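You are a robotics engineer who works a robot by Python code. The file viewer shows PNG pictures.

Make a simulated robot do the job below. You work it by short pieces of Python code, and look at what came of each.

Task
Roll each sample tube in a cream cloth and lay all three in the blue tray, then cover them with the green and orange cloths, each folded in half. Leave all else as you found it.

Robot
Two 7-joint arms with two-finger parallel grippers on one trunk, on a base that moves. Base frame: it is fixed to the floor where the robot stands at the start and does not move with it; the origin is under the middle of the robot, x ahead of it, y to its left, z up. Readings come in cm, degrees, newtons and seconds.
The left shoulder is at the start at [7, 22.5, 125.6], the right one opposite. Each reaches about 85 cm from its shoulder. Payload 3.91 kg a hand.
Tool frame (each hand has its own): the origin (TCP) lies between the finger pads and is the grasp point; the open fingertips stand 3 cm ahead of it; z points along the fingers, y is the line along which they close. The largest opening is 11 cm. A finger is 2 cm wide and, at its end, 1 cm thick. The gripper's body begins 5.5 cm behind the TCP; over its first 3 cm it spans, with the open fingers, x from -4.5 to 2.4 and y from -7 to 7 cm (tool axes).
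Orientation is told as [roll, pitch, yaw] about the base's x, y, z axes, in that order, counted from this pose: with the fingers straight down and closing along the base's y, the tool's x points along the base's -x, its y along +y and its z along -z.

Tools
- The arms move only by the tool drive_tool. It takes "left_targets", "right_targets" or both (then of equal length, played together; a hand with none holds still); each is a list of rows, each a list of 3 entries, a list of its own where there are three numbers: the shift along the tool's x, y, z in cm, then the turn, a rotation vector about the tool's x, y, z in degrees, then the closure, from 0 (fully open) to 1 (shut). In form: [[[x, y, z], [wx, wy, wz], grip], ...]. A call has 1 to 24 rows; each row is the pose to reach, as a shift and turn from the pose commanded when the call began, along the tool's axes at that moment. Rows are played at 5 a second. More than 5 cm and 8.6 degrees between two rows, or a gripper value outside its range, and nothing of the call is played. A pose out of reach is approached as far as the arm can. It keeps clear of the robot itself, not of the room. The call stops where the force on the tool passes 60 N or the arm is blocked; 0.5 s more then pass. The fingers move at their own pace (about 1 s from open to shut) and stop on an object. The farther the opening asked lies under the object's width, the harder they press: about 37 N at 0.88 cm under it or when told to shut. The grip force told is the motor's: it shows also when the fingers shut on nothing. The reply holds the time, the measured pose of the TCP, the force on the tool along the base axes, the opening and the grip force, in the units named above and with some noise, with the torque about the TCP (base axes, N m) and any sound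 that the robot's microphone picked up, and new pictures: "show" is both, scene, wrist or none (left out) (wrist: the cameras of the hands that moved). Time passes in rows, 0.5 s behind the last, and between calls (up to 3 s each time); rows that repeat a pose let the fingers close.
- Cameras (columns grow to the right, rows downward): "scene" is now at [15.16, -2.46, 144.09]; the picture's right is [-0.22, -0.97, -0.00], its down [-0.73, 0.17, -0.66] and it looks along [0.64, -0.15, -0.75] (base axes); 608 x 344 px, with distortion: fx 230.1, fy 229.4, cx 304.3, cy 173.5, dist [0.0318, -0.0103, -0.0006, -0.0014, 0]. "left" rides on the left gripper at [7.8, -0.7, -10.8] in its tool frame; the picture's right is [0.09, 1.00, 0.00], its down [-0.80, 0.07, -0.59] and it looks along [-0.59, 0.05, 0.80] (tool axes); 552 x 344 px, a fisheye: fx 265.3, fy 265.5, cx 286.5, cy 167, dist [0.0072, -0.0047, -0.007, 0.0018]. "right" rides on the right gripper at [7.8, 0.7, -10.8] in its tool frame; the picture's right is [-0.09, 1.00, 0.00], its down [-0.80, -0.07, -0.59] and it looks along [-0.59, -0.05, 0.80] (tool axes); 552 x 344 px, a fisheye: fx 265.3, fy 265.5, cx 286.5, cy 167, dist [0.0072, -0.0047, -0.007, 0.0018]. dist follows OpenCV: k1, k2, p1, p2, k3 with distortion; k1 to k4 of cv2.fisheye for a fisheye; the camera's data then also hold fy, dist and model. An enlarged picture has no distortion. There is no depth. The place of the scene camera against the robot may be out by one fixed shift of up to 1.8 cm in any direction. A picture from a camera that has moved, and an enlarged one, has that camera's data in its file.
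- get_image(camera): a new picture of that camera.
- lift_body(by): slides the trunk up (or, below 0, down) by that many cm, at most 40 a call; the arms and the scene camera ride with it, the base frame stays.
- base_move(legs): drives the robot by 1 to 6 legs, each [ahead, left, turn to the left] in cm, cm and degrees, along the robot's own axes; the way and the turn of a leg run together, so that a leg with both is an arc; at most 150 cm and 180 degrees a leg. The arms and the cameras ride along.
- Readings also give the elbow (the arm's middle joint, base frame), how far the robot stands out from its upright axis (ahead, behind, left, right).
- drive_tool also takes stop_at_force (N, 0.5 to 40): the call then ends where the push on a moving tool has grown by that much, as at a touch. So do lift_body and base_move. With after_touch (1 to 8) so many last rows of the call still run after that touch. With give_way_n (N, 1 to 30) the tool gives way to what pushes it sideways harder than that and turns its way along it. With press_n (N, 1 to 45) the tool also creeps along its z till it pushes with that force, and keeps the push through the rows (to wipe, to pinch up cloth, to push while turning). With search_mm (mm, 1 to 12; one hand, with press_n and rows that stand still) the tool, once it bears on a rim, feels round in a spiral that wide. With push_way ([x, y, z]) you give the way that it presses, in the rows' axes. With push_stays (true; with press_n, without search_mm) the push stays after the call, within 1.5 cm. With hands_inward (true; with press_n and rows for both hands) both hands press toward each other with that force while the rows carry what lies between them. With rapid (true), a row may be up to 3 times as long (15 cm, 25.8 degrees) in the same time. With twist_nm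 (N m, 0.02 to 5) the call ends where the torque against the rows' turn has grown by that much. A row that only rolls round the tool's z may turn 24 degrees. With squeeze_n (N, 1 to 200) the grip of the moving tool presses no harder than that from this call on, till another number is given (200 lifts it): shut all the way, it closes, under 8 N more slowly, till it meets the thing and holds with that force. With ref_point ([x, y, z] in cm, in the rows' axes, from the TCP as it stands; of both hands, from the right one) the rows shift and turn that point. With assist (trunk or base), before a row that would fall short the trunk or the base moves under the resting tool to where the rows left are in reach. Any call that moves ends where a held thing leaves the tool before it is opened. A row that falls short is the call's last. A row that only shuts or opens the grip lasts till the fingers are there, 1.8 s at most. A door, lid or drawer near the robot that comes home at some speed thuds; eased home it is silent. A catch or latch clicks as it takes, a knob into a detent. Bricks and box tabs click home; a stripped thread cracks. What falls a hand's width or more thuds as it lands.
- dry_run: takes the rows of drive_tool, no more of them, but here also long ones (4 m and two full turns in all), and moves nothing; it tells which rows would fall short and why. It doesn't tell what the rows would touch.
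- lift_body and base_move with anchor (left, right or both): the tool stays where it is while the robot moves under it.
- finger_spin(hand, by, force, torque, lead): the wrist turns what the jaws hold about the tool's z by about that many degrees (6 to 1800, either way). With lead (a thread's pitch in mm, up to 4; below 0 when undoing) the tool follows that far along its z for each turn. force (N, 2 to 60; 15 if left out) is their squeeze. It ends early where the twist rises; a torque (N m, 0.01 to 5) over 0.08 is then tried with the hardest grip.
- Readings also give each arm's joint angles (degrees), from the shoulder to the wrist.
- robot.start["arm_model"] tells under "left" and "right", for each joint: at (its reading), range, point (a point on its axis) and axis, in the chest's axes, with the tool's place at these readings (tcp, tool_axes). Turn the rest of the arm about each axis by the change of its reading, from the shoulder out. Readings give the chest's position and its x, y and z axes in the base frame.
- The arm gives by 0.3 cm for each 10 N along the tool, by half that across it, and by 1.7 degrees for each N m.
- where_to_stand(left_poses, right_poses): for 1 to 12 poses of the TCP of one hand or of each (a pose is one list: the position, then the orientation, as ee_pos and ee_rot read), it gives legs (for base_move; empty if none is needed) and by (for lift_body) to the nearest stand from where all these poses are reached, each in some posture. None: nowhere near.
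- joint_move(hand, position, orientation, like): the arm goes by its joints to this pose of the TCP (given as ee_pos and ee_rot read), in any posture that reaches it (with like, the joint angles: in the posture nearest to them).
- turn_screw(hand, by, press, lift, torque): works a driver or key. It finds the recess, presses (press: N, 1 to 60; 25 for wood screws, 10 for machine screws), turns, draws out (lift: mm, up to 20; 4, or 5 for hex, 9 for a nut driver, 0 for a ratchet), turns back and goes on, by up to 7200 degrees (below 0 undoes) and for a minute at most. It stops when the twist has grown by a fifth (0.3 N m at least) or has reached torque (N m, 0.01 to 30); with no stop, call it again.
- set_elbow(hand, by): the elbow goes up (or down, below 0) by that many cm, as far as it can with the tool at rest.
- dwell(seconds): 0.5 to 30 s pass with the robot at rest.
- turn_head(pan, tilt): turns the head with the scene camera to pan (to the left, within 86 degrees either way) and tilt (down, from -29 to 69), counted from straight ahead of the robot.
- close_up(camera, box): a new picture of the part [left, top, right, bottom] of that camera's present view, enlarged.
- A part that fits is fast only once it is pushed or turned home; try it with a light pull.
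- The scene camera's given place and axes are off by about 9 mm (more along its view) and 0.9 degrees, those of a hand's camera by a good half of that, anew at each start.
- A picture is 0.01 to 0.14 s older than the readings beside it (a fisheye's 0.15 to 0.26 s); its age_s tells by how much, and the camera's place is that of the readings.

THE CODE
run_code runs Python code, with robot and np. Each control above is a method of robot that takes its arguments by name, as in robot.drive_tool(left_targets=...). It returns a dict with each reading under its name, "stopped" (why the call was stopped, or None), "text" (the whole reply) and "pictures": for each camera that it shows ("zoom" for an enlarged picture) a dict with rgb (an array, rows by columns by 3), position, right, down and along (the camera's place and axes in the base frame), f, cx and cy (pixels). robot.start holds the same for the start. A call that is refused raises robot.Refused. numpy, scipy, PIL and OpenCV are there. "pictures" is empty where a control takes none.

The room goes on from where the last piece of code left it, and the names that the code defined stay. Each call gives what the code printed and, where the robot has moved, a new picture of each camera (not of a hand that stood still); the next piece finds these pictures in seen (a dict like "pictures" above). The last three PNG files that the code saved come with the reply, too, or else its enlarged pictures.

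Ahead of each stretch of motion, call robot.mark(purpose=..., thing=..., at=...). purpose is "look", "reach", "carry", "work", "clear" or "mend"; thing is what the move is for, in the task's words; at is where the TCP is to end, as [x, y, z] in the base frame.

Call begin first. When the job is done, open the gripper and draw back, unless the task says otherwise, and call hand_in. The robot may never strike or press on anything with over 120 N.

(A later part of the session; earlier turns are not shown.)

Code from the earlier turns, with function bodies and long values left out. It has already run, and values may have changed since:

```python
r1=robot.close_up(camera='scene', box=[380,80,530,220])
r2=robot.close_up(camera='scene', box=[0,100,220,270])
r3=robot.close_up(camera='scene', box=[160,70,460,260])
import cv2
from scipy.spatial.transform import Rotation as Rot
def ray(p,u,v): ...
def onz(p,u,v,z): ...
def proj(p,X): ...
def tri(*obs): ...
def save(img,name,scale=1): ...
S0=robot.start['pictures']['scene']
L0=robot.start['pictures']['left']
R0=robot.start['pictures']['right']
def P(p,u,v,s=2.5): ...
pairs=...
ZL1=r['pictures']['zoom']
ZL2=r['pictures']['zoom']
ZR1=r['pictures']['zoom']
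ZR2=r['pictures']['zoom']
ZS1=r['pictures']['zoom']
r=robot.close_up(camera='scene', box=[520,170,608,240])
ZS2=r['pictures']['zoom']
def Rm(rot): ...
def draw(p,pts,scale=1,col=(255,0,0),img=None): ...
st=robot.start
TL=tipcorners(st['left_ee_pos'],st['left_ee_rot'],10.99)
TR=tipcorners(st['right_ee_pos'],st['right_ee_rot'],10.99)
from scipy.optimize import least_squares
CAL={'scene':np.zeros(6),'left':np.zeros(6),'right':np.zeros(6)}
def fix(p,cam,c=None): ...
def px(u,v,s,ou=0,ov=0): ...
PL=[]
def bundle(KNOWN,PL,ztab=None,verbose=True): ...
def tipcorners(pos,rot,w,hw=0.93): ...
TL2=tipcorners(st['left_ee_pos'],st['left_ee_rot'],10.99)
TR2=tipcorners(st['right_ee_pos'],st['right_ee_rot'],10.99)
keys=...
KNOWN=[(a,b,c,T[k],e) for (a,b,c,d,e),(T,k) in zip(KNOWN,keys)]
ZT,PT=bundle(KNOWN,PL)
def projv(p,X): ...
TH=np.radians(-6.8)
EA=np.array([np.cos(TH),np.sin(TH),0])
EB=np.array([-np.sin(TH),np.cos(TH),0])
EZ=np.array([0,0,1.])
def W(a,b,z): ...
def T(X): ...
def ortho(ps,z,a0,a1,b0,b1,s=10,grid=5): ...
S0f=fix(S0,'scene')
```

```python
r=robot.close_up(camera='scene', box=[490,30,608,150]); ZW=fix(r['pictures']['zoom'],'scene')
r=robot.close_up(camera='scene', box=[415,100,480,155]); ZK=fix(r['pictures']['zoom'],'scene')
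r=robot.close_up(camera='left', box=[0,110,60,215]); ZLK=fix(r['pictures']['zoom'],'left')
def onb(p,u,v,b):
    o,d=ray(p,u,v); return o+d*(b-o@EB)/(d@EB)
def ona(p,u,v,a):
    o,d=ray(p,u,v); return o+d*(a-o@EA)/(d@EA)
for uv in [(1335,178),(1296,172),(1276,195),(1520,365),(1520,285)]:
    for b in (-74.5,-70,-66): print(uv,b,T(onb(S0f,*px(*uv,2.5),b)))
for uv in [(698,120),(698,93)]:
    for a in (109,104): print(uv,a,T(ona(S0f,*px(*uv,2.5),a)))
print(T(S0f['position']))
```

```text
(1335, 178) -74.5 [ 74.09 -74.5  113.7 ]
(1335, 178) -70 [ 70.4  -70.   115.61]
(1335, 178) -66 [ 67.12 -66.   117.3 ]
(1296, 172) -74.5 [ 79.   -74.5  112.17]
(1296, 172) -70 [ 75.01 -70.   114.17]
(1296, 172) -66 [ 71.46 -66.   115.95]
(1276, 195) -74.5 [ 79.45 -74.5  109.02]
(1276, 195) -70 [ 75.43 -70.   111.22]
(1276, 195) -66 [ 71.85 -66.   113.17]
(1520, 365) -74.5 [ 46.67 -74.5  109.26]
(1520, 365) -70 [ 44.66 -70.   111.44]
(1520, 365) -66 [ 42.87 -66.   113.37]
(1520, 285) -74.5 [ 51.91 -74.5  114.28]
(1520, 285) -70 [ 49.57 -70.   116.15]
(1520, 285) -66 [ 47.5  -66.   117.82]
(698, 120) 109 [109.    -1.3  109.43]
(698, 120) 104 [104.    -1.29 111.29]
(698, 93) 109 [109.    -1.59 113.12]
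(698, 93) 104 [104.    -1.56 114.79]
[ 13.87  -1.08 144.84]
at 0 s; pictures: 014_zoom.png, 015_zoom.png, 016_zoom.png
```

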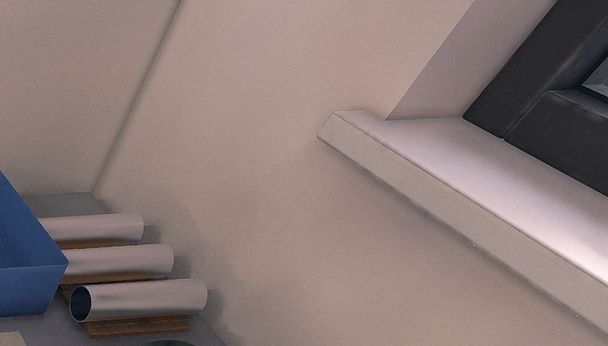

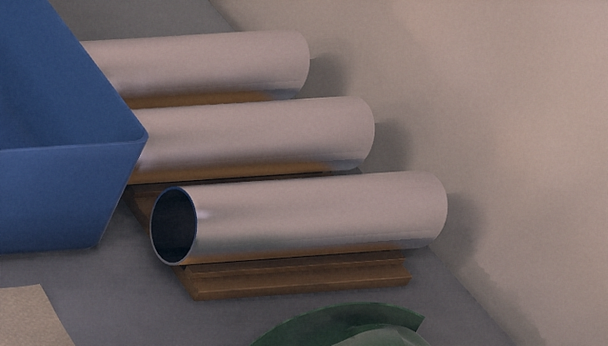

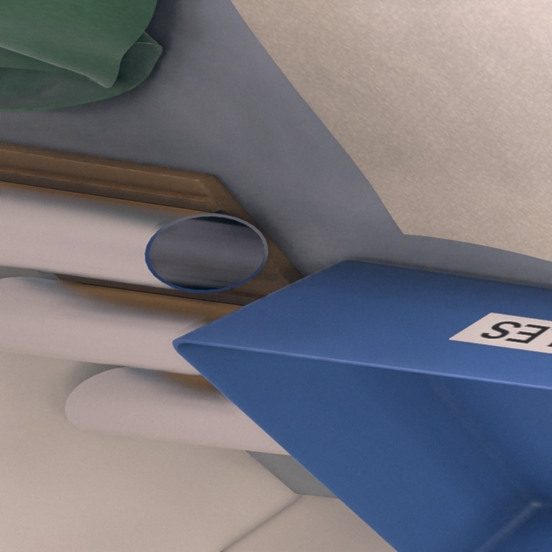

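```python
def tt(*o):
    X,e=tri(*o); return T(X),e
print('tube1 end',tt((ZK,173.5,226),(ZLK,207,252)))
print('rack corner',tt((ZK,196,301),(ZLK,216,176)))
print('tray corner',tt((ZK,147,135),(ZLK,175,345)))
print('C fr',tt((ZK,40,285),(ZLK,403,234)))
# silhouettes of tubes: top & bottom lines
o=T(ZK['position'])
def ang(p,u,v):
    d=T(ray(p,u,v)[1]); return np.degrees(np.arctan2(-d[2],d[0]))
for nm,pts in {'t1top':[(200,184),(400,172)],'t1bot':[(200,264),(400,250)],'t2top':[(160,109),(340,97)],'t2bot':[(160,183),(320,173)],'t3top':[(100,40),(280,30)],'t3bot':[(150,106),(260,100)]}.items():
    print(nm,[round(ang(ZK,*q),2) for q in pts])
print(o)
for q in [(173.5,226),(430,208),(357,133),(293,64)]:
    print(q,T(onz(ZK,*q,88.6)))
```

```text
tube1 end (array([ 77.66, -54.84,  88.05]), [0.03, 0.03])
rack corner (array([ 74.66, -56.39,  84.55]), [0.06, 0.06])
tray corner (array([ 80.07, -52.15,  93.14]), [0.01, 0.01])
C fr (array([ 76.6 , -47.08,  84.91]), [0.1, 0.1])
t1top [np.float64(40.06), np.float64(40.04)]
t1bot [np.float64(43.3), np.float64(43.23)]
t2top [np.float64(36.99), np.float64(36.9)]
t2bot [np.float64(39.93), np.float64(39.9)]
t3top [np.float64(34.19), np.float64(34.15)]
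t3bot [np.float64(36.85), np.float64(36.85)]
[ 13.87  -1.08 144.84]
(173.5, 226) [ 77.  -54.3  88.6]
(430, 208) [ 77.25 -70.85  88.6 ]
(357, 133) [ 84.9  -70.38  88.6 ]
(293, 64) [ 92.72 -70.11  88.6 ]
at 0 s; pictures: none, as the robot has not moved
```

```python
AM=st['arm_model']
def fk(hand,q):
    m=AM[hand]; R=np.eye(3); t=np.zeros(3); pts=[];axs=[]
    for i in range(7):
        p=np.array(m['point'][i]); ax=np.array(m['axis'][i]); ax=ax/np.linalg.norm(ax)
        pts.append(R@p+t); axs.append(R@ax)
        Ri=Rot.from_rotvec(ax*np.radians(q[i]-m['at'][i])).as_matrix()
        t=t+R@(p-Ri@p); R=R@Ri
    return R@np.array(m['tcp'])+t, R@np.array(m['tool_axes']).T, np.array(pts), np.array(axs)
for h in ('left','right'):
    for q in ([0,0,0,0,0,0,0],[90,0,0,0,0,0,0],[0,0,0,90,0,0,0],[0,90,0,0,0,0,0]):
        p,R,pts,axs=fk(h,q); print(h,q,p,'\n',np.hstack([pts,axs]) if q[0]==0 and q[3]==0 and q[1]==0 else pts[[3,5]],'\n',R.T)
def Rt(yaw=0,tilt=0,lean=0):
    # table frame; yaw about z of default pose; tilt: fingers swing toward +a; lean: fingers swing toward +b
    R=Rot.from_rotvec(EA*np.radians(lean)).as_matrix()@Rot.from_rotvec(-EB*np.radians(tilt)).as_matrix()@Rot.from_euler('z',np.degrees(TH)+yaw,degrees=True).as_matrix()@np.diag([-1,1,-1.])
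    return R
def eul(R): return Rot.from_matrix(R@np.diag([-1,1,-1.])).as_euler('xyz',degrees=True)
for tilt in (0,15,30):
    R=Rt(-90,tilt); print(tilt,R.T,eul(R))
    r=robot.where_to_stand(right_poses=[list(W(93.2,-63,90))+list(eul(R))]); print(r['text'])
```

```text
left [0, 0, 0, 0, 0, 0, 0] [  6.83  22.59 -84.99] 
 [[  6.52  15.71   0.02   0.    -1.     0.  ]
 [  6.52  22.71   0.01   1.     0.     0.  ]
 [  6.55  22.7   -8.99  -0.     0.     1.  ]
 [  8.63  22.68 -29.98   0.    -1.     0.  ]
 [  6.73  22.63 -58.49   1.     0.     0.  ]
 [  6.77  22.62 -65.99   0.    -1.     0.  ]
 [  6.79  22.61 -71.49  -0.     0.     1.  ]] 
 [[-1. -0. -0.]
 [-0.  1. -0.]
 [ 0. -0. -1.]]
left [90, 0, 0, 0, 0, 0, 0] [91.52 22.74  0.32] 
 [[36.51 22.73  2.12]
 [72.52 22.73  0.25]] 
 [[ 0. -0. -1.]
 [-0.  1. -0.]
 [ 1.  0.  0.]]
left [0, 0, 0, 90, 0, 0, 0] [ 63.64  22.68 -31.79] 
 [[  8.63  22.68 -29.98]
 [ 44.64  22.67 -31.85]] 
 [[ 0. -0. -1.]
 [-0.  1. -0.]
 [ 1.  0.  0.]]
left [0, 90, 0, 0, 0, 0, 0] [  6.5  107.71  -0.11] 
 [[ 8.52 52.71 -0.02]
 [ 6.51 88.71 -0.08]] 
 [[-1. -0. -0.]
 [-0.  0.  1.]
 [-0.  1. -0.]]
right [0, 0, 0, 0, 0, 0, 0] [  6.84 -22.41 -84.92] 
 [[  6.52 -15.29   0.07   0.    -1.     0.  ]
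 [  6.52 -22.29   0.08  -1.    -0.    -0.  ]
 [  6.55 -22.3   -8.92   0.    -0.    -1.  ]
 [  8.64 -22.33 -29.91   0.    -1.     0.  ]
 [  6.75 -22.38 -58.42  -1.    -0.    -0.  ]
 [  6.77 -22.39 -65.91   0.    -1.     0.  ]
 [  6.79 -22.39 -71.41   0.    -0.    -1.  ]] 
 [[-1. -0. -0.]
 [-0.  1. -0.]
 [ 0. -0. -1.]]
right [90, 0, 0, 0, 0, 0, 0] [ 91.52 -22.27   0.4 ] 
 [[ 36.52 -22.28   2.2 ]
 [ 72.52 -22.28   0.33]] 
 [[ 0. -0. -1.]
 [-0.  1. -0.]
 [ 1.  0.  0.]]
right [0, 0, 0, 90, 0, 0, 0] [ 63.64 -22.33 -31.71] 
 [[  8.64 -22.33 -29.91]
 [ 44.64 -22.34 -31.78]] 
 [[ 0. -0. -1.]
 [-0.  1. -0.]
 [ 1.  0.  0.]]
right [0, 90, 0, 0, 0, 0, 0] [   6.52 -107.29    0.2 ] 
 [[  8.52 -52.3    0.13]
 [  6.53 -88.29   0.19]] 
 [[-1. -0. -0.]
 [ 0. -0. -1.]
 [ 0. -1.  0.]]
0 [[ 0.12  0.99  0.  ]
 [ 0.99 -0.12  0.  ]
 [ 0.    0.   -1.  ]] [  0.    0.  -96.8]
legs: [[37.5, -22.5, 0.0]]
by: 0.0
15 [[ 0.12  0.99 -0.  ]
 [ 0.96 -0.11  0.26]
 [ 0.26 -0.03 -0.97]] [ 15.    0.  -96.8]
legs: [[30.0, -30.0, 0.0]]
by: 0.0
30 [[ 0.12  0.99 -0.  ]
 [ 0.86 -0.1   0.5 ]
 [ 0.5  -0.06 -0.87]] [ 30.    0.  -96.8]
legs: [[30.0, -22.5, 0.0]]
by: 0.0
at 0 s; pictures: scene
```

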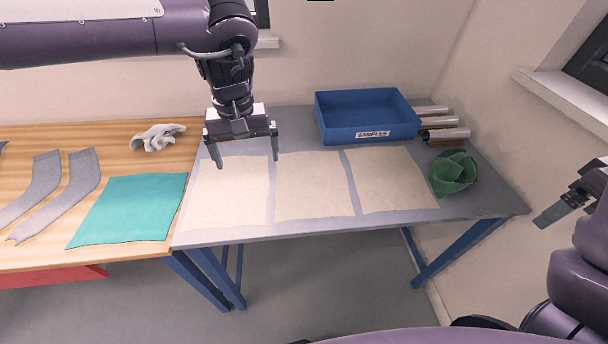

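```python
from scipy.spatial.transform import Slerp
from scipy.ndimage import gaussian_filter1d
ST=dict(st); CMD={}; GR={'left':0.0,'right':0.0}
def meas(h): return np.array(ST[h+'_ee_pos'],float),Rm(ST[h+'_ee_rot'])
for h in ('left','right'): CMD[h]=meas(h)
def upd(r):
    for k,v in r.items():
        if k not in('pictures',): ST[k]=v
def g(w): return float(np.clip(1-w/11.0,0,1))
def brief(r=None,hands=('left','right')):
    r=r or ST
    print('t',ST.get('clock'),'stopped:',r.get('stopped'))
    for h in hands:
        print(' ',h,'T',T(ST[h+'_ee_pos']),'rot',ST[h+'_ee_rot'],'F',T(ST[h+'_ft_force']),'w',ST[h+'_width'],'gf',ST[h+'_grasp_force'],'elb',T(ST[h+'_elbow']),'q',ST[h+'_joint angles'])
    known=('clock','left_','right_','trunk travel','robot x','stands out','chest','head pan')
    for l in r.get('text','').split('\n'):
        if l and not l.startswith(known): print('  >',l)
def dense(start,wps,g0,v=4.0,w=7.0,blend=0.6):
    """wps: list of (pos,R,grip[,v]); returns dense arrays over 'row time'"""
    P=[start[0]];Q=[Rot.from_matrix(start[1])];G=[g0];tt_=[0.]
    for wp in wps:
        p,R,gr=wp[:3]; vv=wp[3] if len(wp)>3 else v
        p=P[-1] if p is None else np.array(p,float); q=Q[-1] if R is None else Rot.from_matrix(R); gr=G[-1] if gr is None else gr
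        d=max(np.linalg.norm(p-P[-1])/vv,np.degrees((Q[-1].inv()*q).magnitude())/w,0.05)
        P.append(p);Q.append(q);G.append(gr);tt_.append(tt_[-1]+d)
    return np.array(tt_),np.array(P),Rot.concatenate(Q),np.array(G)
def sample(D,n,blend=0.6):
    t,P,Q,G=D; Tt=t[-1]; N=400; s=np.linspace(0,Tt,N)
    pos=np.stack([np.interp(s,t,P[:,i]) for i in range(3)],1)
    qq=Slerp(t,Q)(np.clip(s,0,Tt)).as_quat()
    for i in range(1,N):
        if qq[i]@qq[i-1]<0: qq[i]*=-1
    gg=np.interp(s,t,G)
    def sm(A):
        if blend<=0: return A
        ext=np.concatenate([2*A[0]-A[:0:-1],A,2*A[-1]-A[-2::-1]])
        return gaussian_filter1d(ext,min(blend/Tt*N,N/5),axis=0)[N-1:2*N-1]
    pos=sm(pos);qq=sm(qq)
    wv=np.ones(n)
    if n>=4: wv[0]=wv[-1]=0.5
    if n>=8: wv[0]=wv[-1]=0.35; wv[1]=wv[-2]=0.75
    u=np.cumsum(wv)/wv.sum()*(N-1)
    out=[]
    for x in u:
        f=lambda A: np.array([np.interp(x,np.arange(N),A[:,i]) for i in range(A.shape[1])])
        out.append((f(pos),Rot.from_quat(f(qq)).as_matrix(),float(np.interp(x,np.arange(N),gg))))
    return out
def torows(h,poses):
    p0,R0_=CMD[h]
    return [[[round(float(x),3) for x in R0_.T@(p-p0)],[round(float(x),3) for x in np.degrees(Rot.from_matrix(R0_.T@R).as_rotvec())],round(float(np.clip(gr,0,1)),4)] for p,R,gr in poses]
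def plan(left=None,right=None,v=4.0,w=7.0,blend=0.6,hold=0,n=None):
    D={h:dense(CMD[h],wp,GR[h],v,w) for h,wp in (('left',left),('right',right)) if wp}
    Tm=max(d[0][-1] for d in D.values())
    if n is None: n=int(np.ceil(Tm+(1.8 if Tm>=5.5 else 1.0 if Tm>=2.5 else 0)))
    out={h:sample(d,max(n,1),blend) for h,d in D.items()}
    for h in out: out[h]+= [out[h][-1]]*hold
    return out
LOG=[]
def play(pl,show=None,**kw):
    n=len(next(iter(pl.values()))); k=int(np.ceil(n/24)); r=None
    for idx in np.array_split(np.arange(n),k):
        args={h+'_targets':torows(h,[pl[h][i] for i in idx]) for h in pl}
        if show and idx[-1]==n-1: args['show']=show
        r=robot.drive_tool(**args,**kw); upd(r); LOG.append(r['text'])
        for h in pl:
            p,R,gr=pl[h][idx[-1]]; GR[h]=gr; pm,Rm_=meas(h)
            if r['stopped'] or 'press_n' in kw or 'give_way_n' in kw or np.linalg.norm(pm-p)>1.2: CMD[h]=(pm,Rm_)
            else: CMD[h]=(p,R)
        if r['stopped']: break
    return r
def dry(pl):
    n=len(next(iter(pl.values()))); idx=np.unique(np.linspace(0,n-1,min(n,24)).round().astype(int))
    r=robot.dry_run(**{h+'_targets':torows(h,[pl[h][i] for i in idx]) for h in pl}); print('dry(%d rows):'%n,r['text']); return r
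def go(left=None,right=None,v=4.0,w=7.0,blend=0.6,hold=0,n=None,show=None,quiet=False,**kw):
    r=play(plan(left,right,v,w,blend,hold,n),show=show,**kw)
    if not quiet or r['stopped']: brief(r,[h for h,x in(('left',left),('right',right)) if x])
    return r
def resync():
    for h in ('left','right'): CMD[h]=meas(h)
def mark(purpose,thing,at): robot.mark(purpose=purpose,thing=thing,at=[round(float(x),1) for x in at])
def zoom(cam,box): return fix(robot.close_up(camera=cam,box=[int(round(b)) for b in box])['pictures']['zoom'],cam)
def pic(cam): return fix(robot.get_image(camera=cam)['pictures'][cam],cam)
RL=Rm([0,0,-90]); RR=Rm([0,0,90])
pl=plan(left=[([40,27,108],RL,g(6))],right=[([46,-33,108],RR,g(6.4))])
dry(pl)
z=zoom('right',[370,0,500,50])
```

```text
dry(15 rows): every row is in reach
at 0 s; pictures: scene, 022_zoom.png
```

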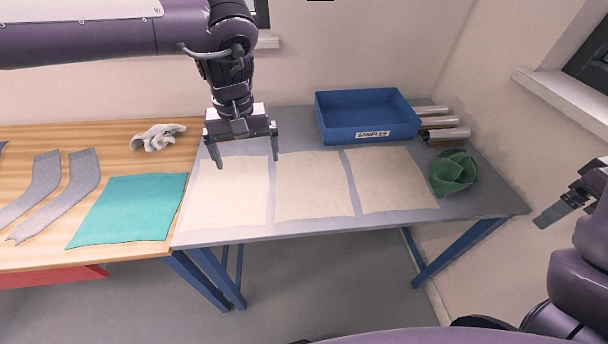

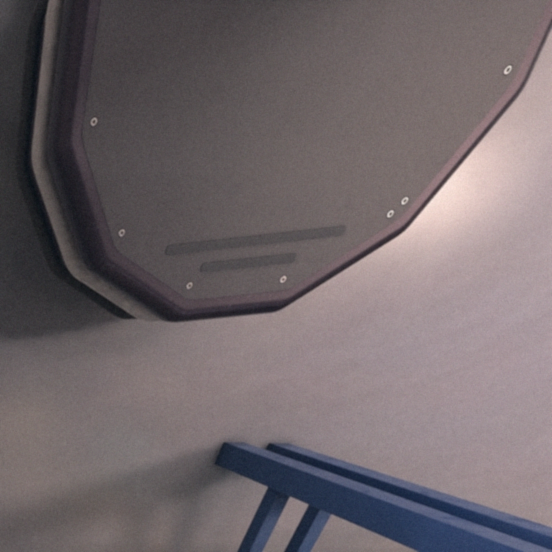

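```python
mark('reach','sample tube',[46,-33,108])
r=play(pl); brief(r); print(ST['stands out'],ST['chest position'])
S1=pic('scene');L1=pic('left');R1=pic('right')
```

```text
t 4.9 stopped: None
  left T [ 36.36  31.72 108.  ] rot [0.0, -0.2, -90.0] F [ 1.42 -0.94 -0.2 ] w 6.1 gf 0.1 elb [ 12.48  48.22 140.  ] q [147.0, 55.3, -139.6, 123.9, -74.5, 24.4, 58.5]
  right T [ 49.41 -27.21 108.05] rot [0.1, 0.2, 90.2] F [-0.22  0.17 -0.5 ] w 6.47 gf 0.0 elb [ 26.37 -12.57 148.9 ] q [146.0, -15.6, 144.5, 111.7, 40.0, 38.3, 92.8]
  > left joints allow a turn about the tool's z of: [230.0, -110.0]
  > right joints allow a turn about the tool's z of: [80.0, 0.0]
[51.0, 26.0, 54.0, 43.0] [0.44, 0.08, 125.56]
at 5 s; pictures: scene, right, left
```

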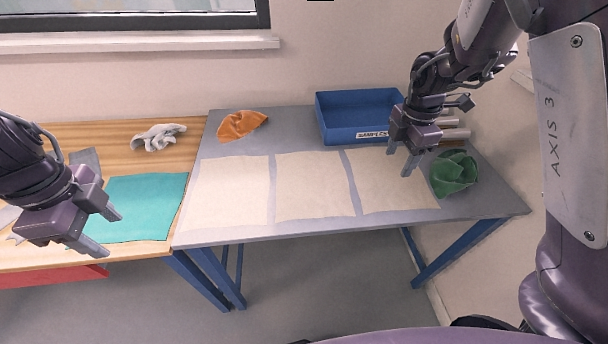

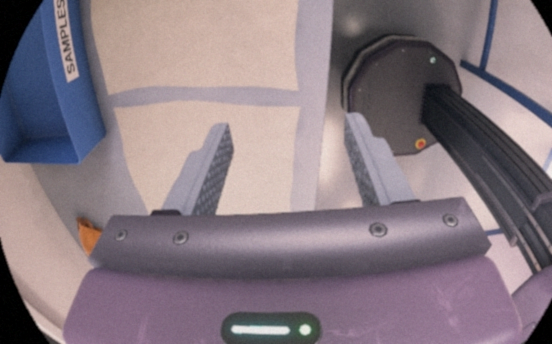

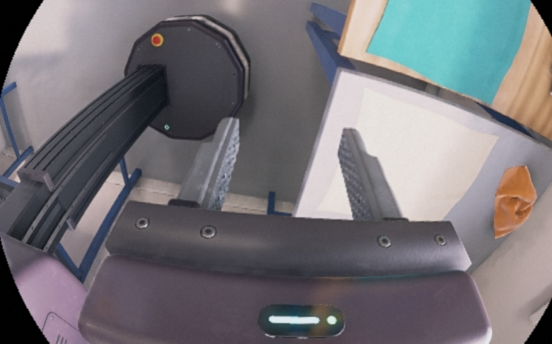

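```python
save(L1['rgb'],'l.png',2.5); save(R1['rgb'],'r.png',2.5)
ZO=zoom('scene',[200,95,285,155])
```

```text
at 5 s; pictures: l.png, r.png
```

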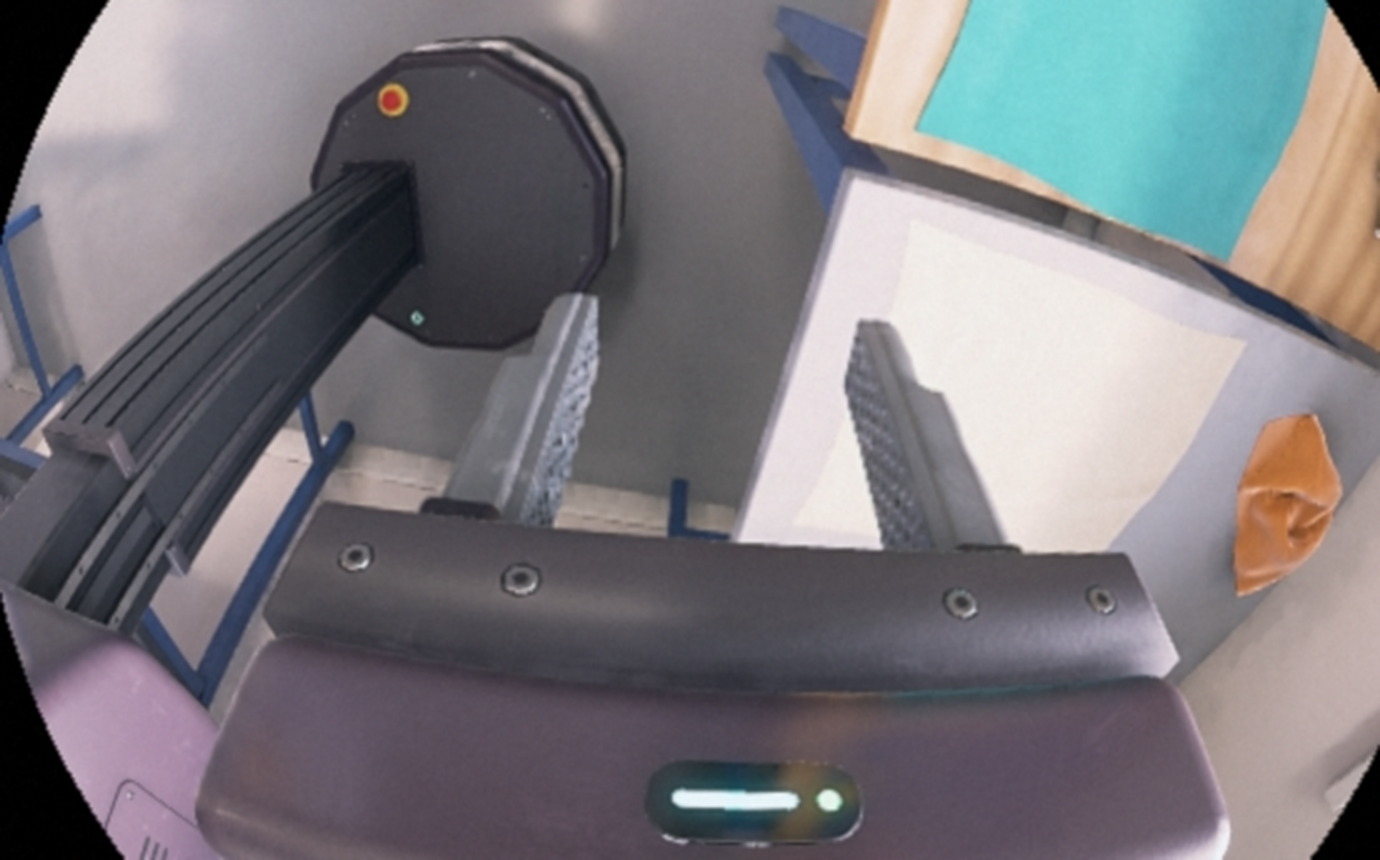

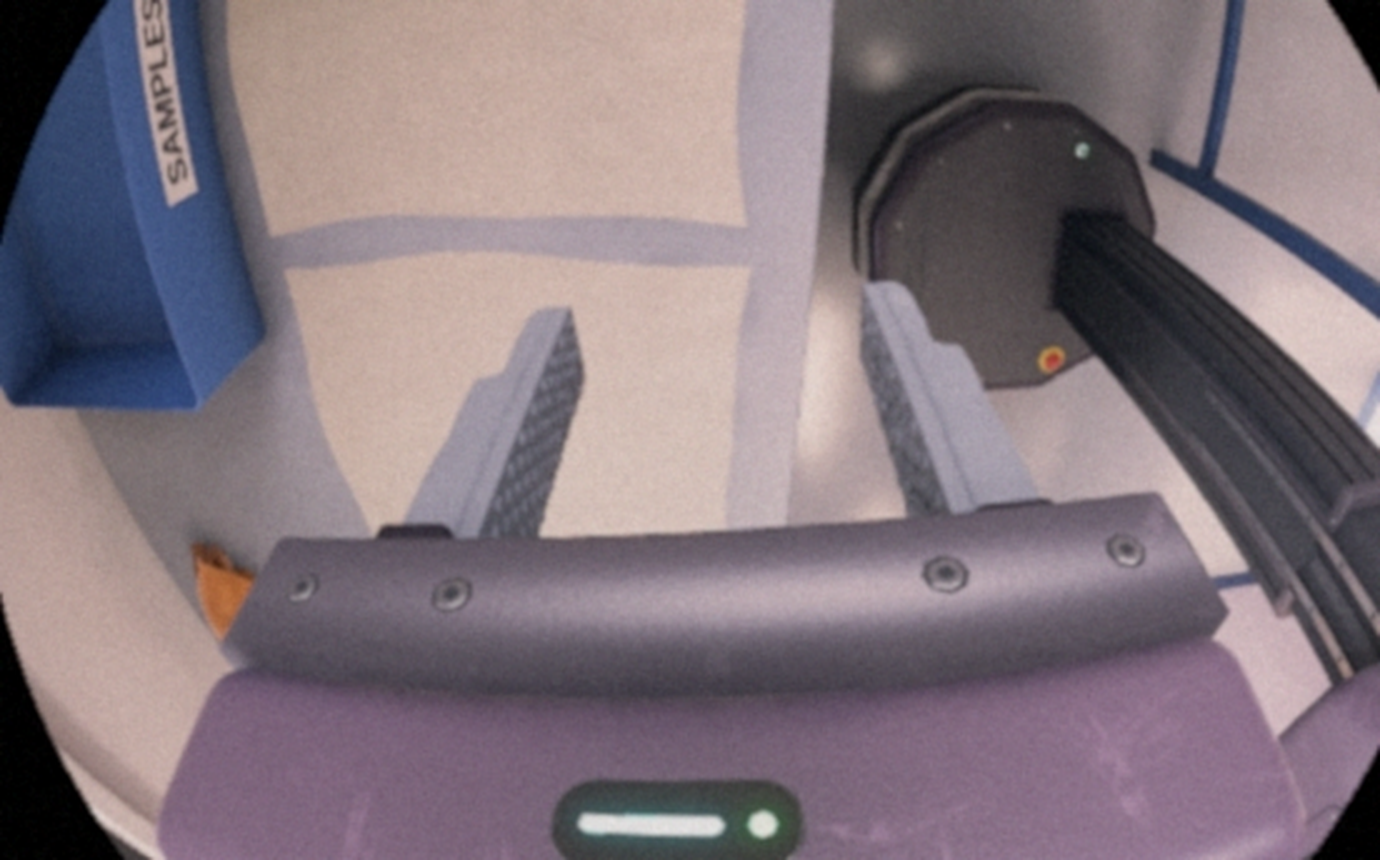

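View /workdir/runs/start0

```text
34M	/workdir/runs/start0
2.1M	/workdir/runs/start0/a.png
824K	/workdir/runs/start0/b.png
852K	/workdir/runs/start0/l.png
800K	/workdir/runs/start0/l0.png
4.0K	/workdir/runs/start0/now.json
1.3M	/workdir/runs/start0/o.png
11M	/workdir/runs/start0/pics
4.0K	/workdir/runs/start0/pics/000_left.json
240K	/workdir/runs/start0/pics/000_left.png
4.0K	/workdir/runs/start0/pics/000_right.json
276K	/workdir/runs/start0/pics/000_right.png
4.0K	/workdir/runs/start0/pics/000_scene.json
304K	/workdir/runs/start0/pics/000_scene.png
4.0K	/workdir/runs/start0/pics/001_left.json
240K	/workdir/runs/start0/pics/001_left.png
4.0K	/workdir/runs/start0/pics/001_right.json
276K	/workdir/runs/start0/pics/001_right.png
4.0K	/workdir/runs/start0/pics/001_scene.json
304K	/workdir/runs/start0/pics/001_scene.png
4.0K	/workdir/runs/start0/pics/002_zoom.json
304K	/workdir/runs/start0/pics/002_zoom.png
4.0K	/workdir/runs/start0/pics/003_zoom.json
324K	/workdir/runs/start0/pics/003_zoom.png
4.0K	/workdir/runs/start0/pics/004_zoom.json
316K	/workdir/runs/start0/pics/004_zoom.png
4.0K	/workdir/runs/start0/pics/005_zoom.json
276K	/workdir/runs/start0/pics/005_zoom.png
4.0K	/workdir/runs/start0/pics/006_zoom.json
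312K	/workdir/runs/start0/pics/006_zoom.png
4.0K	/workdir/runs/start0/pics/007_zoom.json
296K	/workdir/runs/start0/pics/007_zoom.png
4.0K	/workdir/runs/start0/pics/008_zoom.json
340K	/workdir/runs/start0/pics/008_zoom.png
4.0K	/workdir/runs/start0/pics/009_zoom.json
344K	/workdir/runs/start0/pics/009_zoom.png
4.0K	/workdir/runs/start0/pics/010_zoom.json
412K	/workdir/runs/start0/pics/010_zoom.png
4.0K	/workdir/runs/start0/pics/011_zoom.json
412K	/workdir/runs/start0/pics/011_zoom.png
4.0K	/workdir/runs/start0/pics/012_zoom.json
292K	/workdir/runs/start0/pics/012_zoom.png
4.0K	/workdir/runs/start0/pics/013_zoom.json
284K	/workdir/runs/start0/pics/013_zoom.png
4.0K	/workdir/runs/start0/pics/014_zoom.json
276K	/workdir/runs/start0/pics/014_zoom.png
4.0K	/workdir/runs/start0/pics/015_zoom.json
268K	/workdir/runs/start0/pics/015_zoom.png
4.0K	/workdir/runs/start0/pics/016_zoom.json
352K	/workdir/runs/start0/pics/016_zoom.png
4.0K	/workdir/runs/start0/pics/020_left.json
236K	/workdir/runs/start0/pics/020_left.png
4.0K	/workdir/runs/start0/pics/020_right.json
276K	/workdir/runs/start0/pics/020_right.png
4.0K	/workdir/runs/start0/pics/020_scene.json
304K	/workdir/runs/start0/pics/020_scene.png
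4.0K	/workdir/runs/start0/pics/022_zoom.json
424K	/workdir/runs/start0/pics/022_zoom.png
4.0K	/workdir/runs/start0/pics/023_left.json
236K	/workdir/runs/start0/pics/023_left.png
4.0K	/workdir/runs/start0/pics/023_right.json
272K	/workdir/runs/start0/pics/023_right.png
4.0K	/workdir/runs/start0/pics/023_scene.json
304K	/workdir/runs/start0/pics/023_scene.png
4.0K	/workdir/runs/start0/pics/025_scene.json
308K	/workdir/runs/start0/pics/025_scene.png
4.0K	/workdir/runs/start0/pics/026_left.json
248K	/workdir/runs/start0/pics/026_left.png
4.0K	/workdir/runs/start0/pics/027_right.json
280K	/workdir/runs/start0/pics/027_right.png
4.0K	/workdir/runs/start0/pics/028_left.json
248K	/workdir/runs/start0/pics/028_left.png
4.0K	/workdir/runs/start0/pics/028_right.json
280K	/workdir/runs/start0/pics/028_right.png
4.0K	/workdir/runs/start0/pics/028_scene.json
308K	/workdir/runs/start0/pics/028_scene.png
4.0K	/workdir/runs/start0/pics/029_zoom.json
276K	/workdir/runs/start0/pics/029_zoom.png
0	/workdir/runs/start0/printed.txt
996K	/workdir/runs/start0/r.png
972K	/workdir/runs/start0/r0.png
1.1M	/workdir/runs/start0/s0.png
```

```python
for nm,a,b in [('red',(392,100),(1051,360)),('green',(417,318),(1082,150)),('colFL',(412,163),(1055,305)),('colFR',(419,262),(1063,212)),('carrR',(180,572),(1337,525)),('carrL',(128,474),(1282,612))]:
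    print(nm,tri(P(L1,*a),P(R1,*b)))
def ony(p,u,v,y):
    o,d=ray(p,u,v); return o+d*(y-o[1])/d[1]
for uv in [(125,640),(60,600),(215,720)]:
    print(uv,[ony(*P(L1,*uv),y) for y in (-10,0,10)])
print('base front',onz(*P(L1,626,170),10), onz(*P(L1,610,180),22))
for k,(p,uv) in {'C_nl':(R1,(747,227)),'B_nr':(R1,(752,267)),'C_fl':(R1,(270,236)),'B_fr':(R1,(285,269)),'A_nl':(L1,(912,221)),'A_fl':(L1,(1245,343))}.items():
    print(k,T(onz(*P(p,*uv),ZT)),T(PT[k]))
print('tray fl corner', tt(P(R1,199,410),P(S0f,805,319)), 'tray back-left',tt(P(R1,14,404),P(S0f,789,229)))
save(ZO['rgb'],'zo.png',1.5)
```

```text
red (array([-8.35, 19.22, 25.37]), [0.18, 0.18])
green (array([ -8.48, -18.45,  24.76]), [0.12, 0.12])
colFL (array([-6.88,  8.71, 24.4 ]), [0.8, 0.8])
colFR (array([-6.57, -7.97, 24.51]), [0.0, 0.0])
carrR (array([-4.68, -5.73, 92.26]), [0.13, 0.13])
carrL (array([-4.39,  5.66, 92.28]), [0.28, 0.28])
(125, 640) [array([-11.15, -10.  ,  98.52]), array([ -0.07,   0.  , 102.98]), array([ 11.02,  10.  , 107.44])]
(60, 600) [array([-23.81, -10.  ,  97.12]), array([ -9.92,   0.  , 101.89]), array([  3.96,  10.  , 106.66])]
(215, 720) [array([  3.15, -10.  , 102.81]), array([ 11.08,   0.  , 106.32]), array([ 19.  ,  10.  , 109.83])]
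base front [25.84  4.17 10.  ] [24.92  5.88 22.  ]
C_nl [ 47.94 -22.7   85.05] [ 47.81 -22.71  85.05]
B_nr [ 47.55 -20.41  85.05] [ 47.55 -20.2   85.05]
C_fl [ 76.83 -23.    85.05] [ 76.38 -23.    85.05]
B_fr [ 76.27 -20.72  85.05] [ 76.06 -20.76  85.05]
A_nl [47.14 30.22 85.05] [47.25 30.03 85.05]
A_fl [75.86 29.77 85.05] [75.88 29.51 85.05]
tray fl corner (array([ 81.14, -14.84,  92.19]), [0.12, 0.12]) tray back-left (array([104.63, -15.49,  93.21]), [0.14, 0.14])
at 5 s; pictures: zo.png
```

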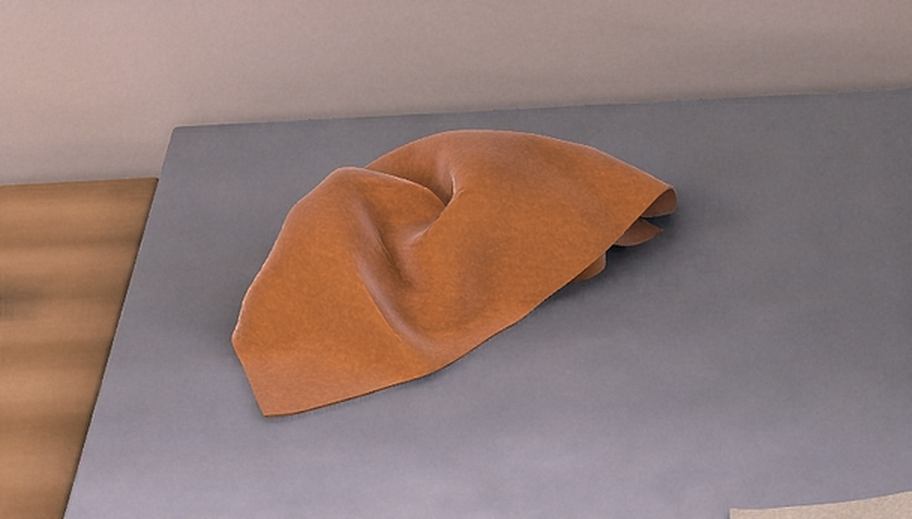

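```python
def emul(stand,X,R,dz=0,dth=0):
    x,y,hd=ST['robot x, y, heading']
    Rc=Rot.from_euler('z',hd,degrees=True).as_matrix(); Rs=Rot.from_euler('z',TH+np.radians(dth)).as_matrix()
    M=Rc@Rs.T
    return M@(X-W(stand[0],stand[1],dz))+np.array([x,y,0]), M@R
def test(stand,left=None,right=None,dz=0,dth=0):
    a={}
    for h,l in (('left',left),('right',right)):
        if l: a[h+'_targets']=torows(h,[emul(stand,X,R,dz,dth)+(g(6),) for X,R in l])
    print(stand,dz,robot.dry_run(**a)['text'])
for S in [(22,-18),(26,-18)]:
    print('tubes'); test(S,right=[(W(77.5,-62,100),Rt(90,0,-15)),(W(77.5,-62,90.5),Rt(90,0,-15)),(W(85.3,-62,100),Rt(90,10,-15)),(W(85.3,-62,90.5),Rt(90,10,-15)),(W(93.2,-62,100),Rt(90,15,-15)),(W(93.2,-62,90.5),Rt(90,15,-15)),(W(60,-8.5,90),Rt(90,0,-15))])
    print('flapB'); test(S,left=[(W(50,-1,95),Rt(-90)),(W(50,-1,88),Rt(-90)),(W(64,-1,94),Rt(-90,-30)),(W(76,-2.5,94),Rt(-90))],right=[(W(50,-16,95),Rt(90)),(W(50,-16,88),Rt(90)),(W(64,-16,94),Rt(90,-30)),(W(76,-14.5,94),Rt(90))])
    print('flapC'); test(S,left=[(W(50,-27.5,95),Rt(-90)),(W(50,-27.5,88),Rt(-90)),(W(64,-27.5,94),Rt(-90,-30)),(W(76,-29,94),Rt(-90))],right=[(W(50,-42.5,95),Rt(90)),(W(50,-42.5,88),Rt(90)),(W(64,-42.5,94),Rt(90,-30)),(W(76,-41,94),Rt(90))])
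    for dz in (0,12):
        print('railsB'); test(S,left=[(W(62,0,100),Rt(-90)),(W(62,-8.5,100),Rt(-170,20)),(W(60,-8.5,93),Rt(180,60)),(W(76,-8.5,91),Rt(180,60))],dz=dz)
```

```text
tubes
(22, -18) 0 right hand would fall short: row 7 (row 7: the arm would meet the robot's body; short by 45.9 cm and 11.0 degrees; another posture of the arm reaches the last pose; with assist the robot looks for a place from which the rows are in reach)
flapB
(22, -18) 0 right hand would fall short: row 1, 2, 3, 4 (row 1: the arm would meet the robot's body; short by 41.0 cm and 0.0 degrees; another posture of the arm reaches the last pose; with assist the robot looks for a place from which the rows are in reach)
flapC
(22, -18) 0 left hand would fall short: row 4 (row 4: the arm would meet the robot's body; short by 10.0 cm and 25.0 degrees; no clear posture reaches the last pose from here; it does with the base 10.0 cm ahead and 0.0 to the left; it does with the tool turned by [0.0, -15.0, 0.0] degrees about the base axes; with assist the robot looks for a place from which the rows are in reach)
right hand would fall short: row 1, 2, 3, 4 (row 1: the arm would meet the robot's body; short by 21.7 cm and 0.0 degrees; another posture of the arm reaches the last pose; with assist the robot looks for a place from which the rows are in reach)
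railsB
(22, -18) 0 left hand would fall short: row 3, 4 (row 3: joint 5 at its end (1 is at the shoulder); short by 1.3 cm and 7.0 degrees; another posture of the arm reaches the last pose; with assist the robot looks for a place from which the rows are in reach)
railsB
(22, -18) 12 left hand would fall short: row 4 (row 4: joint 3 at its end (1 is at the shoulder); short by 8.9 cm and 0.0 degrees; another posture of the arm reaches the last pose; with assist the robot looks for a place from which the rows are in reach)
tubes
(26, -18) 0 right hand would fall short: row 7 (row 7: the arm would meet the robot's body; short by 48.3 cm and 11.0 degrees; another posture of the arm reaches the last pose; with assist the robot looks for a place from which the rows are in reach)
flapB
(26, -18) 0 left hand would fall short: row 1, 2 (row 1: joint 4, 5 at its end (1 is at the shoulder); short by 7.3 cm and 0.0 degrees; another posture of the arm reaches the last pose; with assist the robot looks for a place from which the rows are in reach)
right hand would fall short: row 1, 2, 3, 4 (row 1: the arm would meet the robot's body; short by 42.9 cm and 0.0 degrees; another posture of the arm reaches the last pose; with assist the robot looks for a place from which the rows are in reach)
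flapC
(26, -18) 0 right hand would fall short: row 1, 2, 3, 4 (row 1: the arm would meet the robot's body; short by 25.2 cm and 0.0 degrees; another posture of the arm reaches the last pose; with assist the robot looks for a place from which the rows are in reach)
railsB
(26, -18) 0 left hand would fall short: row 3, 4 (row 3: the arm would meet the robot's body; short by 3.3 cm and 20.0 degrees; another posture of the arm reaches the last pose; with assist the robot looks for a place from which the rows are in reach)
railsB
(26, -18) 12 left hand would fall short: row 3, 4 (row 3: joint 3, 5 at its end (1 is at the shoulder); short by 2.5 cm and 14.0 degrees; another posture of the arm reaches the last pose; with assist the robot looks for a place from which the rows are in reach)
at 5 s; pictures: scene
```

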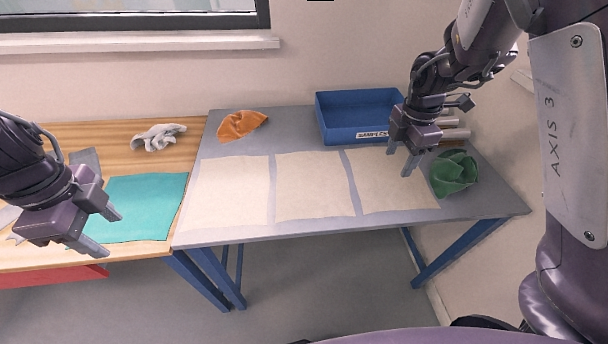

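```python
LO=np.array([r_[0] for r_ in AM['left']['range']]);HI=np.array([r_[1] for r_ in AM['left']['range']])
def swivel(h,pts):
    s,e,w=pts[1],pts[3],pts[5]; n=(w-s)/np.linalg.norm(w-s)
    dn=np.array([0,0,-1.]); u=dn-n*(dn@n); u/=np.linalg.norm(u); v=np.cross(n,u)*(1 if h=='left' else -1)
    return np.degrees(np.arctan2((e-s)@v,(e-s)@u))
def ik(h,X,R,sw,q0):
    def f(q):
        p,Rq,pts,_=fk(h,q)
        return np.concatenate([p-X,np.degrees(Rot.from_matrix(Rq@R.T).as_rotvec())*0.3,[((swivel(h,pts)-sw+180)%360-180)*0.1]])
    s=least_squares(f,np.clip(q0,LO+1,HI-1),bounds=(LO,HI),max_nfev=40,xtol=1e-4,ftol=1e-4)
    return s.x,np.linalg.norm(s.fun)
def chestframe(stand,X,R,dz=0,dth=0):
    Rs=Rot.from_euler('z',TH+np.radians(dth)).as_matrix()
    return Rs.T@(X-W(stand[0],stand[1],125.55+dz)),Rs.T@R
def scan(h,stand,X,R,dz=0,dth=0,sws=(30,50,70,90,110,130,150,170),full=False):
    Xc,Rc=chestframe(stand,X,R,dz,dth); out=[]; sg=-1 if h=='left' else 1
    for sw in sws:
        best=None
        for j7 in (60,-60):
            q,e=ik(h,Xc,Rc,sw,[sw*0.8,50,sg*sw*0.8,90,sg*50,0,j7])
            if best is None or e<best[1]: best=(q,e)
            if e<0.05: break
        q,e=best
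        if e<0.1:
            el=fk(h,q)[2][3]; out.append('%d(m%d,y%d)'%(sw,min((q-LO).min(),(HI-q).min()),el[1])+(str(q.round()) if full else ''))
    return ' '.join(out)
for h in ('left','right'): print(h,swivel(h,fk(h,ST[h+'_joint angles'])[2]))
import time; t0=time.time()
for S,dz in [((22,-18),0),((22,-18),-10)]:
    print(S,dz)
    for nm,h,X,R in [('t1','right',W(77.5,-62,90.5),Rt(90,0,-15)),('t3','right',W(93.2,-62,90.5),Rt(90,15,-15)),('placeB','right',W(60,-8.5,90),Rt(90,0,-15)),
      ('flapB','right',W(50,-16,88),Rt(90)),('flapB','left',W(50,-1,88),Rt(-90)),('flapC','right',W(50,-42.5,88),Rt(90)),('flapC','left',W(50,-27.5,88),Rt(-90)),
      ('rails0','left',W(60,-8.5,93),Rt(180,60)),('rails1','left',W(76,-8.5,91),Rt(180,60))]:
        print(' ',nm,h,scan(h,S,X,R,dz))
print(time.time()-t0)
```

```text
left 121.6519455140202
right -153.4088867424221
(22, -18) 0
  t1 right 
  t3 right 30(m26,y-32) 50(m20,y-33) 110(m1,y-32) 130(m4,y-31) 150(m7,y-31) 170(m9,y-30)
  placeB right 
  flapB right 
  flapB left 110(m10,y43) 130(m5,y38)
  flapC right 30(m4,y-35)
  flapC left 110(m12,y16) 130(m7,y13)
  rails0 left 70(m0,y38) 90(m12,y39) 110(m0,y34)
  rails1 left 30(m8,y33) 50(m27,y38) 70(m36,y40) 90(m35,y40) 110(m20,y37) 130(m9,y31)
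(22, -18) -10
  t1 right 
  t3 right 30(m34,y-33) 50(m25,y-34) 130(m1,y-32) 150(m5,y-32) 170(m9,y-31)
  placeB right 
  flapB right 
  flapB left 110(m0,y44)
  flapC right 
  flapC left 110(m3,y17) 130(m13,y15) 150(m7,y12)
  rails0 left 50(m0,y41)
  rails1 left 50(m23,y38) 70(m24,y42) 90(m25,y41) 110(m26,y38) 130(m17,y32) 150(m4,y25)
7.911948919296265
at 5 s; pictures: none, as the robot has not moved
```

```python
def scan(h,stand,X,R,dz=0,dth=0,sws=(0,15,30,45,60,75,90,105,120,135,150),full=False):
    Xc,Rc=chestframe(stand,X,R,dz,dth); out=[]
    for sw in sws:
        best=None
        for j7 in (90,-90,0):
            q,e=ik(h,Xc,Rc,sw,[sw*0.8,30,-sw*0.9,90,-60*np.sin(np.radians(sw)),-80*np.cos(np.radians(sw)),j7])
            if best is None or e<best[1]: best=(q,e)
            if e<0.05: break
        q,e=best
        if e<0.1:
            el=fk(h,q)[2][3]; out.append('%d(m%d,y%d)'%(sw,min((q-LO).min(),(HI-q).min()),el[1])+(str(q.round()) if full else ''))
    return ' '.join(out)
KP=[('t1','right',W(77.5,-62,90.5),Rt(90,0,-15)),('t3','right',W(93.2,-62,90.5),Rt(90,20,-15)),('placeB','right',W(60,-8.5,90),Rt(90,0,-15)),
      ('flapB','right',W(50,-16,88),Rt(90)),('flapB','left',W(50,-1,88),Rt(-90)),('flapC','right',W(50,-42.5,88),Rt(90)),('flapC','left',W(50,-27.5,88),Rt(-90)),
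      ('flapB2','right',W(64,-16,92),Rt(90,-25)),('endB','right',W(76,-15,93),Rt(90)),('tray','right',W(99,-34,92),Rt(90,20)),
      ('rails0','left',W(60,-8.5,93),Rt(180,60)),('rails1','left',W(76,-8.5,91),Rt(180,60))]
for S,dz in [((24,-18),0),((24,-18),8),((24,-18),16)]:
    print(S,dz)
    for nm,h,X,R in KP: print(' ',nm,h,scan(h,S,X,R,dz))
```

```text
(24, -18) 0
  t1 right 0(m1,y-28) 15(m11,y-32) 30(m2,y-36) 120(m7,y-44) 135(m15,y-42)
  t3 right 0(m35,y-28) 15(m41,y-31) 30(m44,y-34) 45(m39,y-36) 60(m33,y-37) 75(m28,y-37) 90(m26,y-37) 105(m25,y-37) 120(m26,y-37) 135(m31,y-36) 150(m9,y-35)
  placeB right 135(m0,y-9)
  flapB right 0(m3,y-24) 15(m1,y-27) 105(m10,y-23) 120(m23,y-20) 135(m15,y-16) 150(m6,y-12)
  flapB left 0(m5,y26) 15(m5,y33) 30(m6,y39) 105(m8,y44) 120(m7,y41) 135(m0,y36)
  flapC right 0(m4,y-20) 15(m4,y-28) 105(m7,y-50) 120(m2,y-48)
  flapC left 0(m3,y19) 15(m1,y21) 105(m8,y16) 120(m9,y14) 135(m3,y11)
  flapB2 right 120(m4,y-21) 135(m21,y-20) 150(m8,y-17)
  endB right 0(m4,y-13) 120(m8,y-20) 135(m19,y-18) 150(m11,y-16)
  tray right 0(m18,y-19) 15(m22,y-21) 30(m24,y-22) 45(m20,y-22) 60(m16,y-22) 75(m12,y-22) 90(m10,y-22) 105(m7,y-21) 120(m5,y-21) 135(m3,y-21)
  rails0 left 0(m7,y32) 15(m3,y35) 75(m12,y39) 90(m10,y38) 105(m3,y34)
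  rails1 left 0(m0,y23) 30(m6,y33) 45(m18,y37) 60(m33,y39) 75(m33,y41) 90(m31,y40) 105(m20,y38) 120(m13,y34) 135(m6,y28) 150(m0,y23)
(24, -18) 8
  t1 right 0(m4,y-28) 15(m23,y-31) 30(m16,y-35) 45(m4,y-37) 60(m2,y-39) 75(m2,y-41) 90(m4,y-42) 105(m8,y-42) 120(m14,y-42) 135(m22,y-41) 150(m2,y-39)
  t3 right 0(m32,y-29) 15(m32,y-31) 30(m30,y-32) 45(m27,y-33) 60(m23,y-34) 75(m19,y-34) 90(m16,y-33) 105(m13,y-33) 120(m11,y-32) 135(m8,y-32) 150(m6,y-31)
  placeB right 0(m2,y-12) 15(m4,y-16) 120(m0,y-9)
  flapB right 0(m16,y-26) 15(m12,y-27) 90(m8,y-24) 105(m19,y-22) 120(m18,y-18) 135(m10,y-14) 150(m0,y-9)
  flapB left 0(m16,y27) 15(m19,y32) 75(m1,y44) 90(m12,y45) 105(m19,y43) 120(m10,y39)
  flapC right 0(m16,y-20) 15(m18,y-27) 75(m2,y-47) 90(m13,y-49) 105(m19,y-49) 120(m11,y-47)
  flapC left 0(m16,y21) 15(m9,y19) 90(m7,y17) 105(m12,y15) 120(m6,y12)
  flapB2 right 120(m7,y-19) 135(m18,y-18) 150(m3,y-15)
  endB right 0(m9,y-14) 90(m1,y-19) 105(m6,y-19) 120(m14,y-18) 135(m16,y-17) 150(m6,y-15)
  tray right 
  rails0 left 90(m9,y33) 105(m8,y31)
  rails1 left 15(m3,y29) 30(m14,y33) 45(m26,y36) 60(m38,y37) 75(m40,y38) 90(m28,y37) 105(m15,y35) 120(m6,y32) 135(m0,y27)
(24, -18) 16
  t1 right 0(m32,y-27) 15(m35,y-30) 30(m38,y-34) 45(m36,y-36) 60(m26,y-37) 75(m21,y-38) 90(m19,y-39) 105(m19,y-39) 120(m21,y-39) 135(m26,y-38) 150(m13,y-37)
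  t3 right 
  placeB right 0(m2,y-10) 15(m8,y-13) 30(m4,y-11) 45(m1,y-11) 90(m0,y-9) 105(m0,y-8)
  flapB right 0(m29,y-25) 15(m12,y-25) 30(m5,y-26) 45(m5,y-27) 60(m9,y-27) 75(m14,y-26) 90(m21,y-24) 105(m21,y-21) 120(m10,y-17) 135(m1,y-12)
  flapB left 0(m31,y26) 15(m25,y31) 30(m14,y36) 45(m14,y40) 60(m17,y42) 75(m22,y44) 90(m28,y43) 105(m26,y41) 120(m9,y38)
  flapC right 0(m19,y-20) 15(m28,y-27) 30(m16,y-33) 45(m15,y-38) 60(m18,y-42) 75(m23,y-46) 90(m29,y-47) 105(m32,y-47) 120(m18,y-46) 135(m0,y-43)
  flapC left 0(m23,y21) 15(m20,y20) 30(m9,y20) 45(m7,y20) 60(m9,y19) 75(m13,y18) 90(m15,y16) 105(m9,y14) 120(m3,y11)
  flapB2 right 120(m6,y-16) 135(m13,y-15) 150(m0,y-13)
  endB right 0(m9,y-14) 15(m12,y-16) 30(m14,y-16) 45(m15,y-17) 60(m14,y-17) 75(m12,y-16) 90(m12,y-16) 105(m13,y-16) 120(m14,y-15) 135(m11,y-14) 150(m3,y-13)
  tray right 
  rails0 left 0(m3,y32) 15(m11,y35) 30(m14,y36)
  rails1 left 0(m0,y23) 15(m11,y27) 30(m23,y31) 45(m35,y33) 60(m40,y34) 75(m41,y35) 90(m27,y34) 105(m13,y32) 120(m3,y29)
at 5 s; pictures: none, as the robot has not moved
```

```python
def tochest(X,R):
    A=np.array(ST['chest axes']).T; return A.T@(np.array(X,float)-np.array(ST['chest position'])),A.T@R
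def ikw(h,X,R,sw):
    Xc,Rc=tochest(X,R); best=None
    for j7 in (90,-90,0):
        q,e=ik(h,Xc,Rc,sw,[sw*0.8,30,-sw*0.9,90,-60*np.sin(np.radians(sw)),-80*np.cos(np.radians(sw)),j7])
        if best is None or e<best[1]-0.01: best=(q,e)
    return best
Xg=np.array([50,-34,106.]); Rg=Rm([0,0,90])
for sw in (110,120,130,140): print(sw,ikw('right',Xg,Rg,sw))
q,e=ikw('right',Xg,Rg,130)
mark('reach','sample tube',Xg)
try:
    r=robot.joint_move(hand='right',position=list(Xg),orientation=list(eul(Rg)),like=[float(x) for x in q]); upd(r); resync(); brief(r)
except robot.Refused as ex: print('refused',ex)
```

```text
110 (array([ 119.97,   55.62, -119.67,   92.86,  -84.  ,   16.18,   33.89]), np.float64(0.5817532668846004))
120 (array([ 124.53,   53.1 , -126.83,   92.92,  -80.89,   19.58,   34.83]), np.float64(8.085641816070529e-12))
130 (array([ 133.85,   47.96, -141.82,   95.13,  -71.13,   26.21,   38.56]), np.float64(4.892926334686164e-09))
140 (array([ 136.43,   44.86, -147.  ,   95.43,  -67.17,   29.08,   40.28]), np.float64(0.5801226417133336))
refused it found no way there; nothing moved
at 5 s; pictures: scene
```

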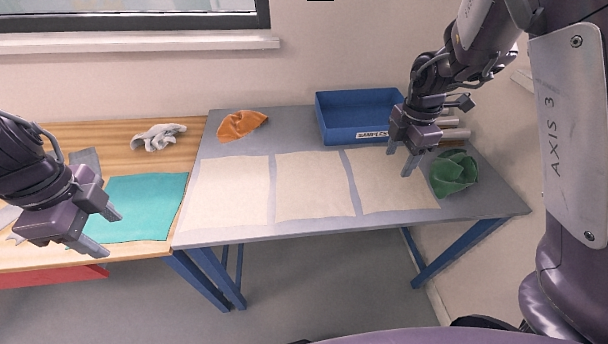

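```python
def sweep(h,X,R,q0,sws):
    Xc,Rc=tochest(X,R); q=np.array(q0,float); out=[]
    for sw in sws:
        q,e=ik(h,Xc,Rc,sw,q); out.append((sw,round(e,2),int(min((q-LO).min(),(HI-q).min()))))
    return out,q
for X,R in [([72,-45,106],Rt(90,25,-15)),([74,-45,106],Rt(90,30,-15)),([70,-48,104],Rt(90,25,-15))]:
    o,q=sweep('right',X,R,ST['right_joint angles'],range(-135,121,15)); print(X,o,q, np.linalg.norm(fk('right',q)[2][5]-fk('right',q)[2][1]))
```

```text
[72, -45, 106] [(-135, np.float64(0.0), 21), (-120, np.float64(0.0), 20), (-105, np.float64(0.0), 16), (-90, np.float64(0.0), 8), (-75, np.float64(0.0), 0), (-60, np.float64(0.67), 0), (-45, np.float64(1.56), 0), (-30, np.float64(2.57), 0), (-15, np.float64(3.64), 0), (0, np.float64(4.75), 0), (15, np.float64(5.88), 0), (30, np.float64(7.01), 0), (45, np.float64(8.1), 0), (60, np.float64(9.19), 0), (75, np.float64(10.33), 0), (90, np.float64(11.5), 0), (105, np.float64(12.7), 0), (120, np.float64(13.92), 0)] [ 60.24  18.91 -16.5   53.95  84.   -97.33 172.  ] 55.15356672640535
[74, -45, 106] [(-135, np.float64(0.0), 21), (-120, np.float64(0.0), 20), (-105, np.float64(0.0), 18), (-90, np.float64(0.0), 7), (-75, np.float64(0.1), 0), (-60, np.float64(0.96), 0), (-45, np.float64(1.99), 0), (-30, np.float64(3.11), 0), (-15, np.float64(4.28), 0), (0, np.float64(5.48), 0), (15, np.float64(6.7), 0), (30, np.float64(7.92), 0), (45, np.float64(9.14), 0), (60, np.float64(10.36), 0), (75, np.float64(11.54), 0), (90, np.float64(12.65), 0), (105, np.float64(13.79), 0), (120, np.float64(14.96), 0)] [ 60.01  16.   -12.48  55.12  83.98 -91.87 172.  ] 54.91712188931644
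[70, -48, 104] [(-135, np.float64(0.0), 22), (-120, np.float64(0.0), 20), (-105, np.float64(0.0), 19), (-90, np.float64(0.0), 15), (-75, np.float64(0.0), 8), (-60, np.float64(0.0), 0), (-45, np.float64(0.93), 0), (-30, np.float64(2.01), 0), (-15, np.float64(3.15), 0), (0, np.float64(4.32), 0), (15, np.float64(5.49), 0), (30, np.float64(6.67), 0), (45, np.float64(7.83), 0), (60, np.float64(8.93), 0), (75, np.float64(10.07), 0), (90, np.float64(11.25), 0), (105, np.float64(12.45), 0), (120, np.float64(13.68), 0)] [ 57.14  21.59 -14.87  55.49  84.   -98.05 172.  ] 54.83825621801816
at 5 s; pictures: none, as the robot has not moved
```

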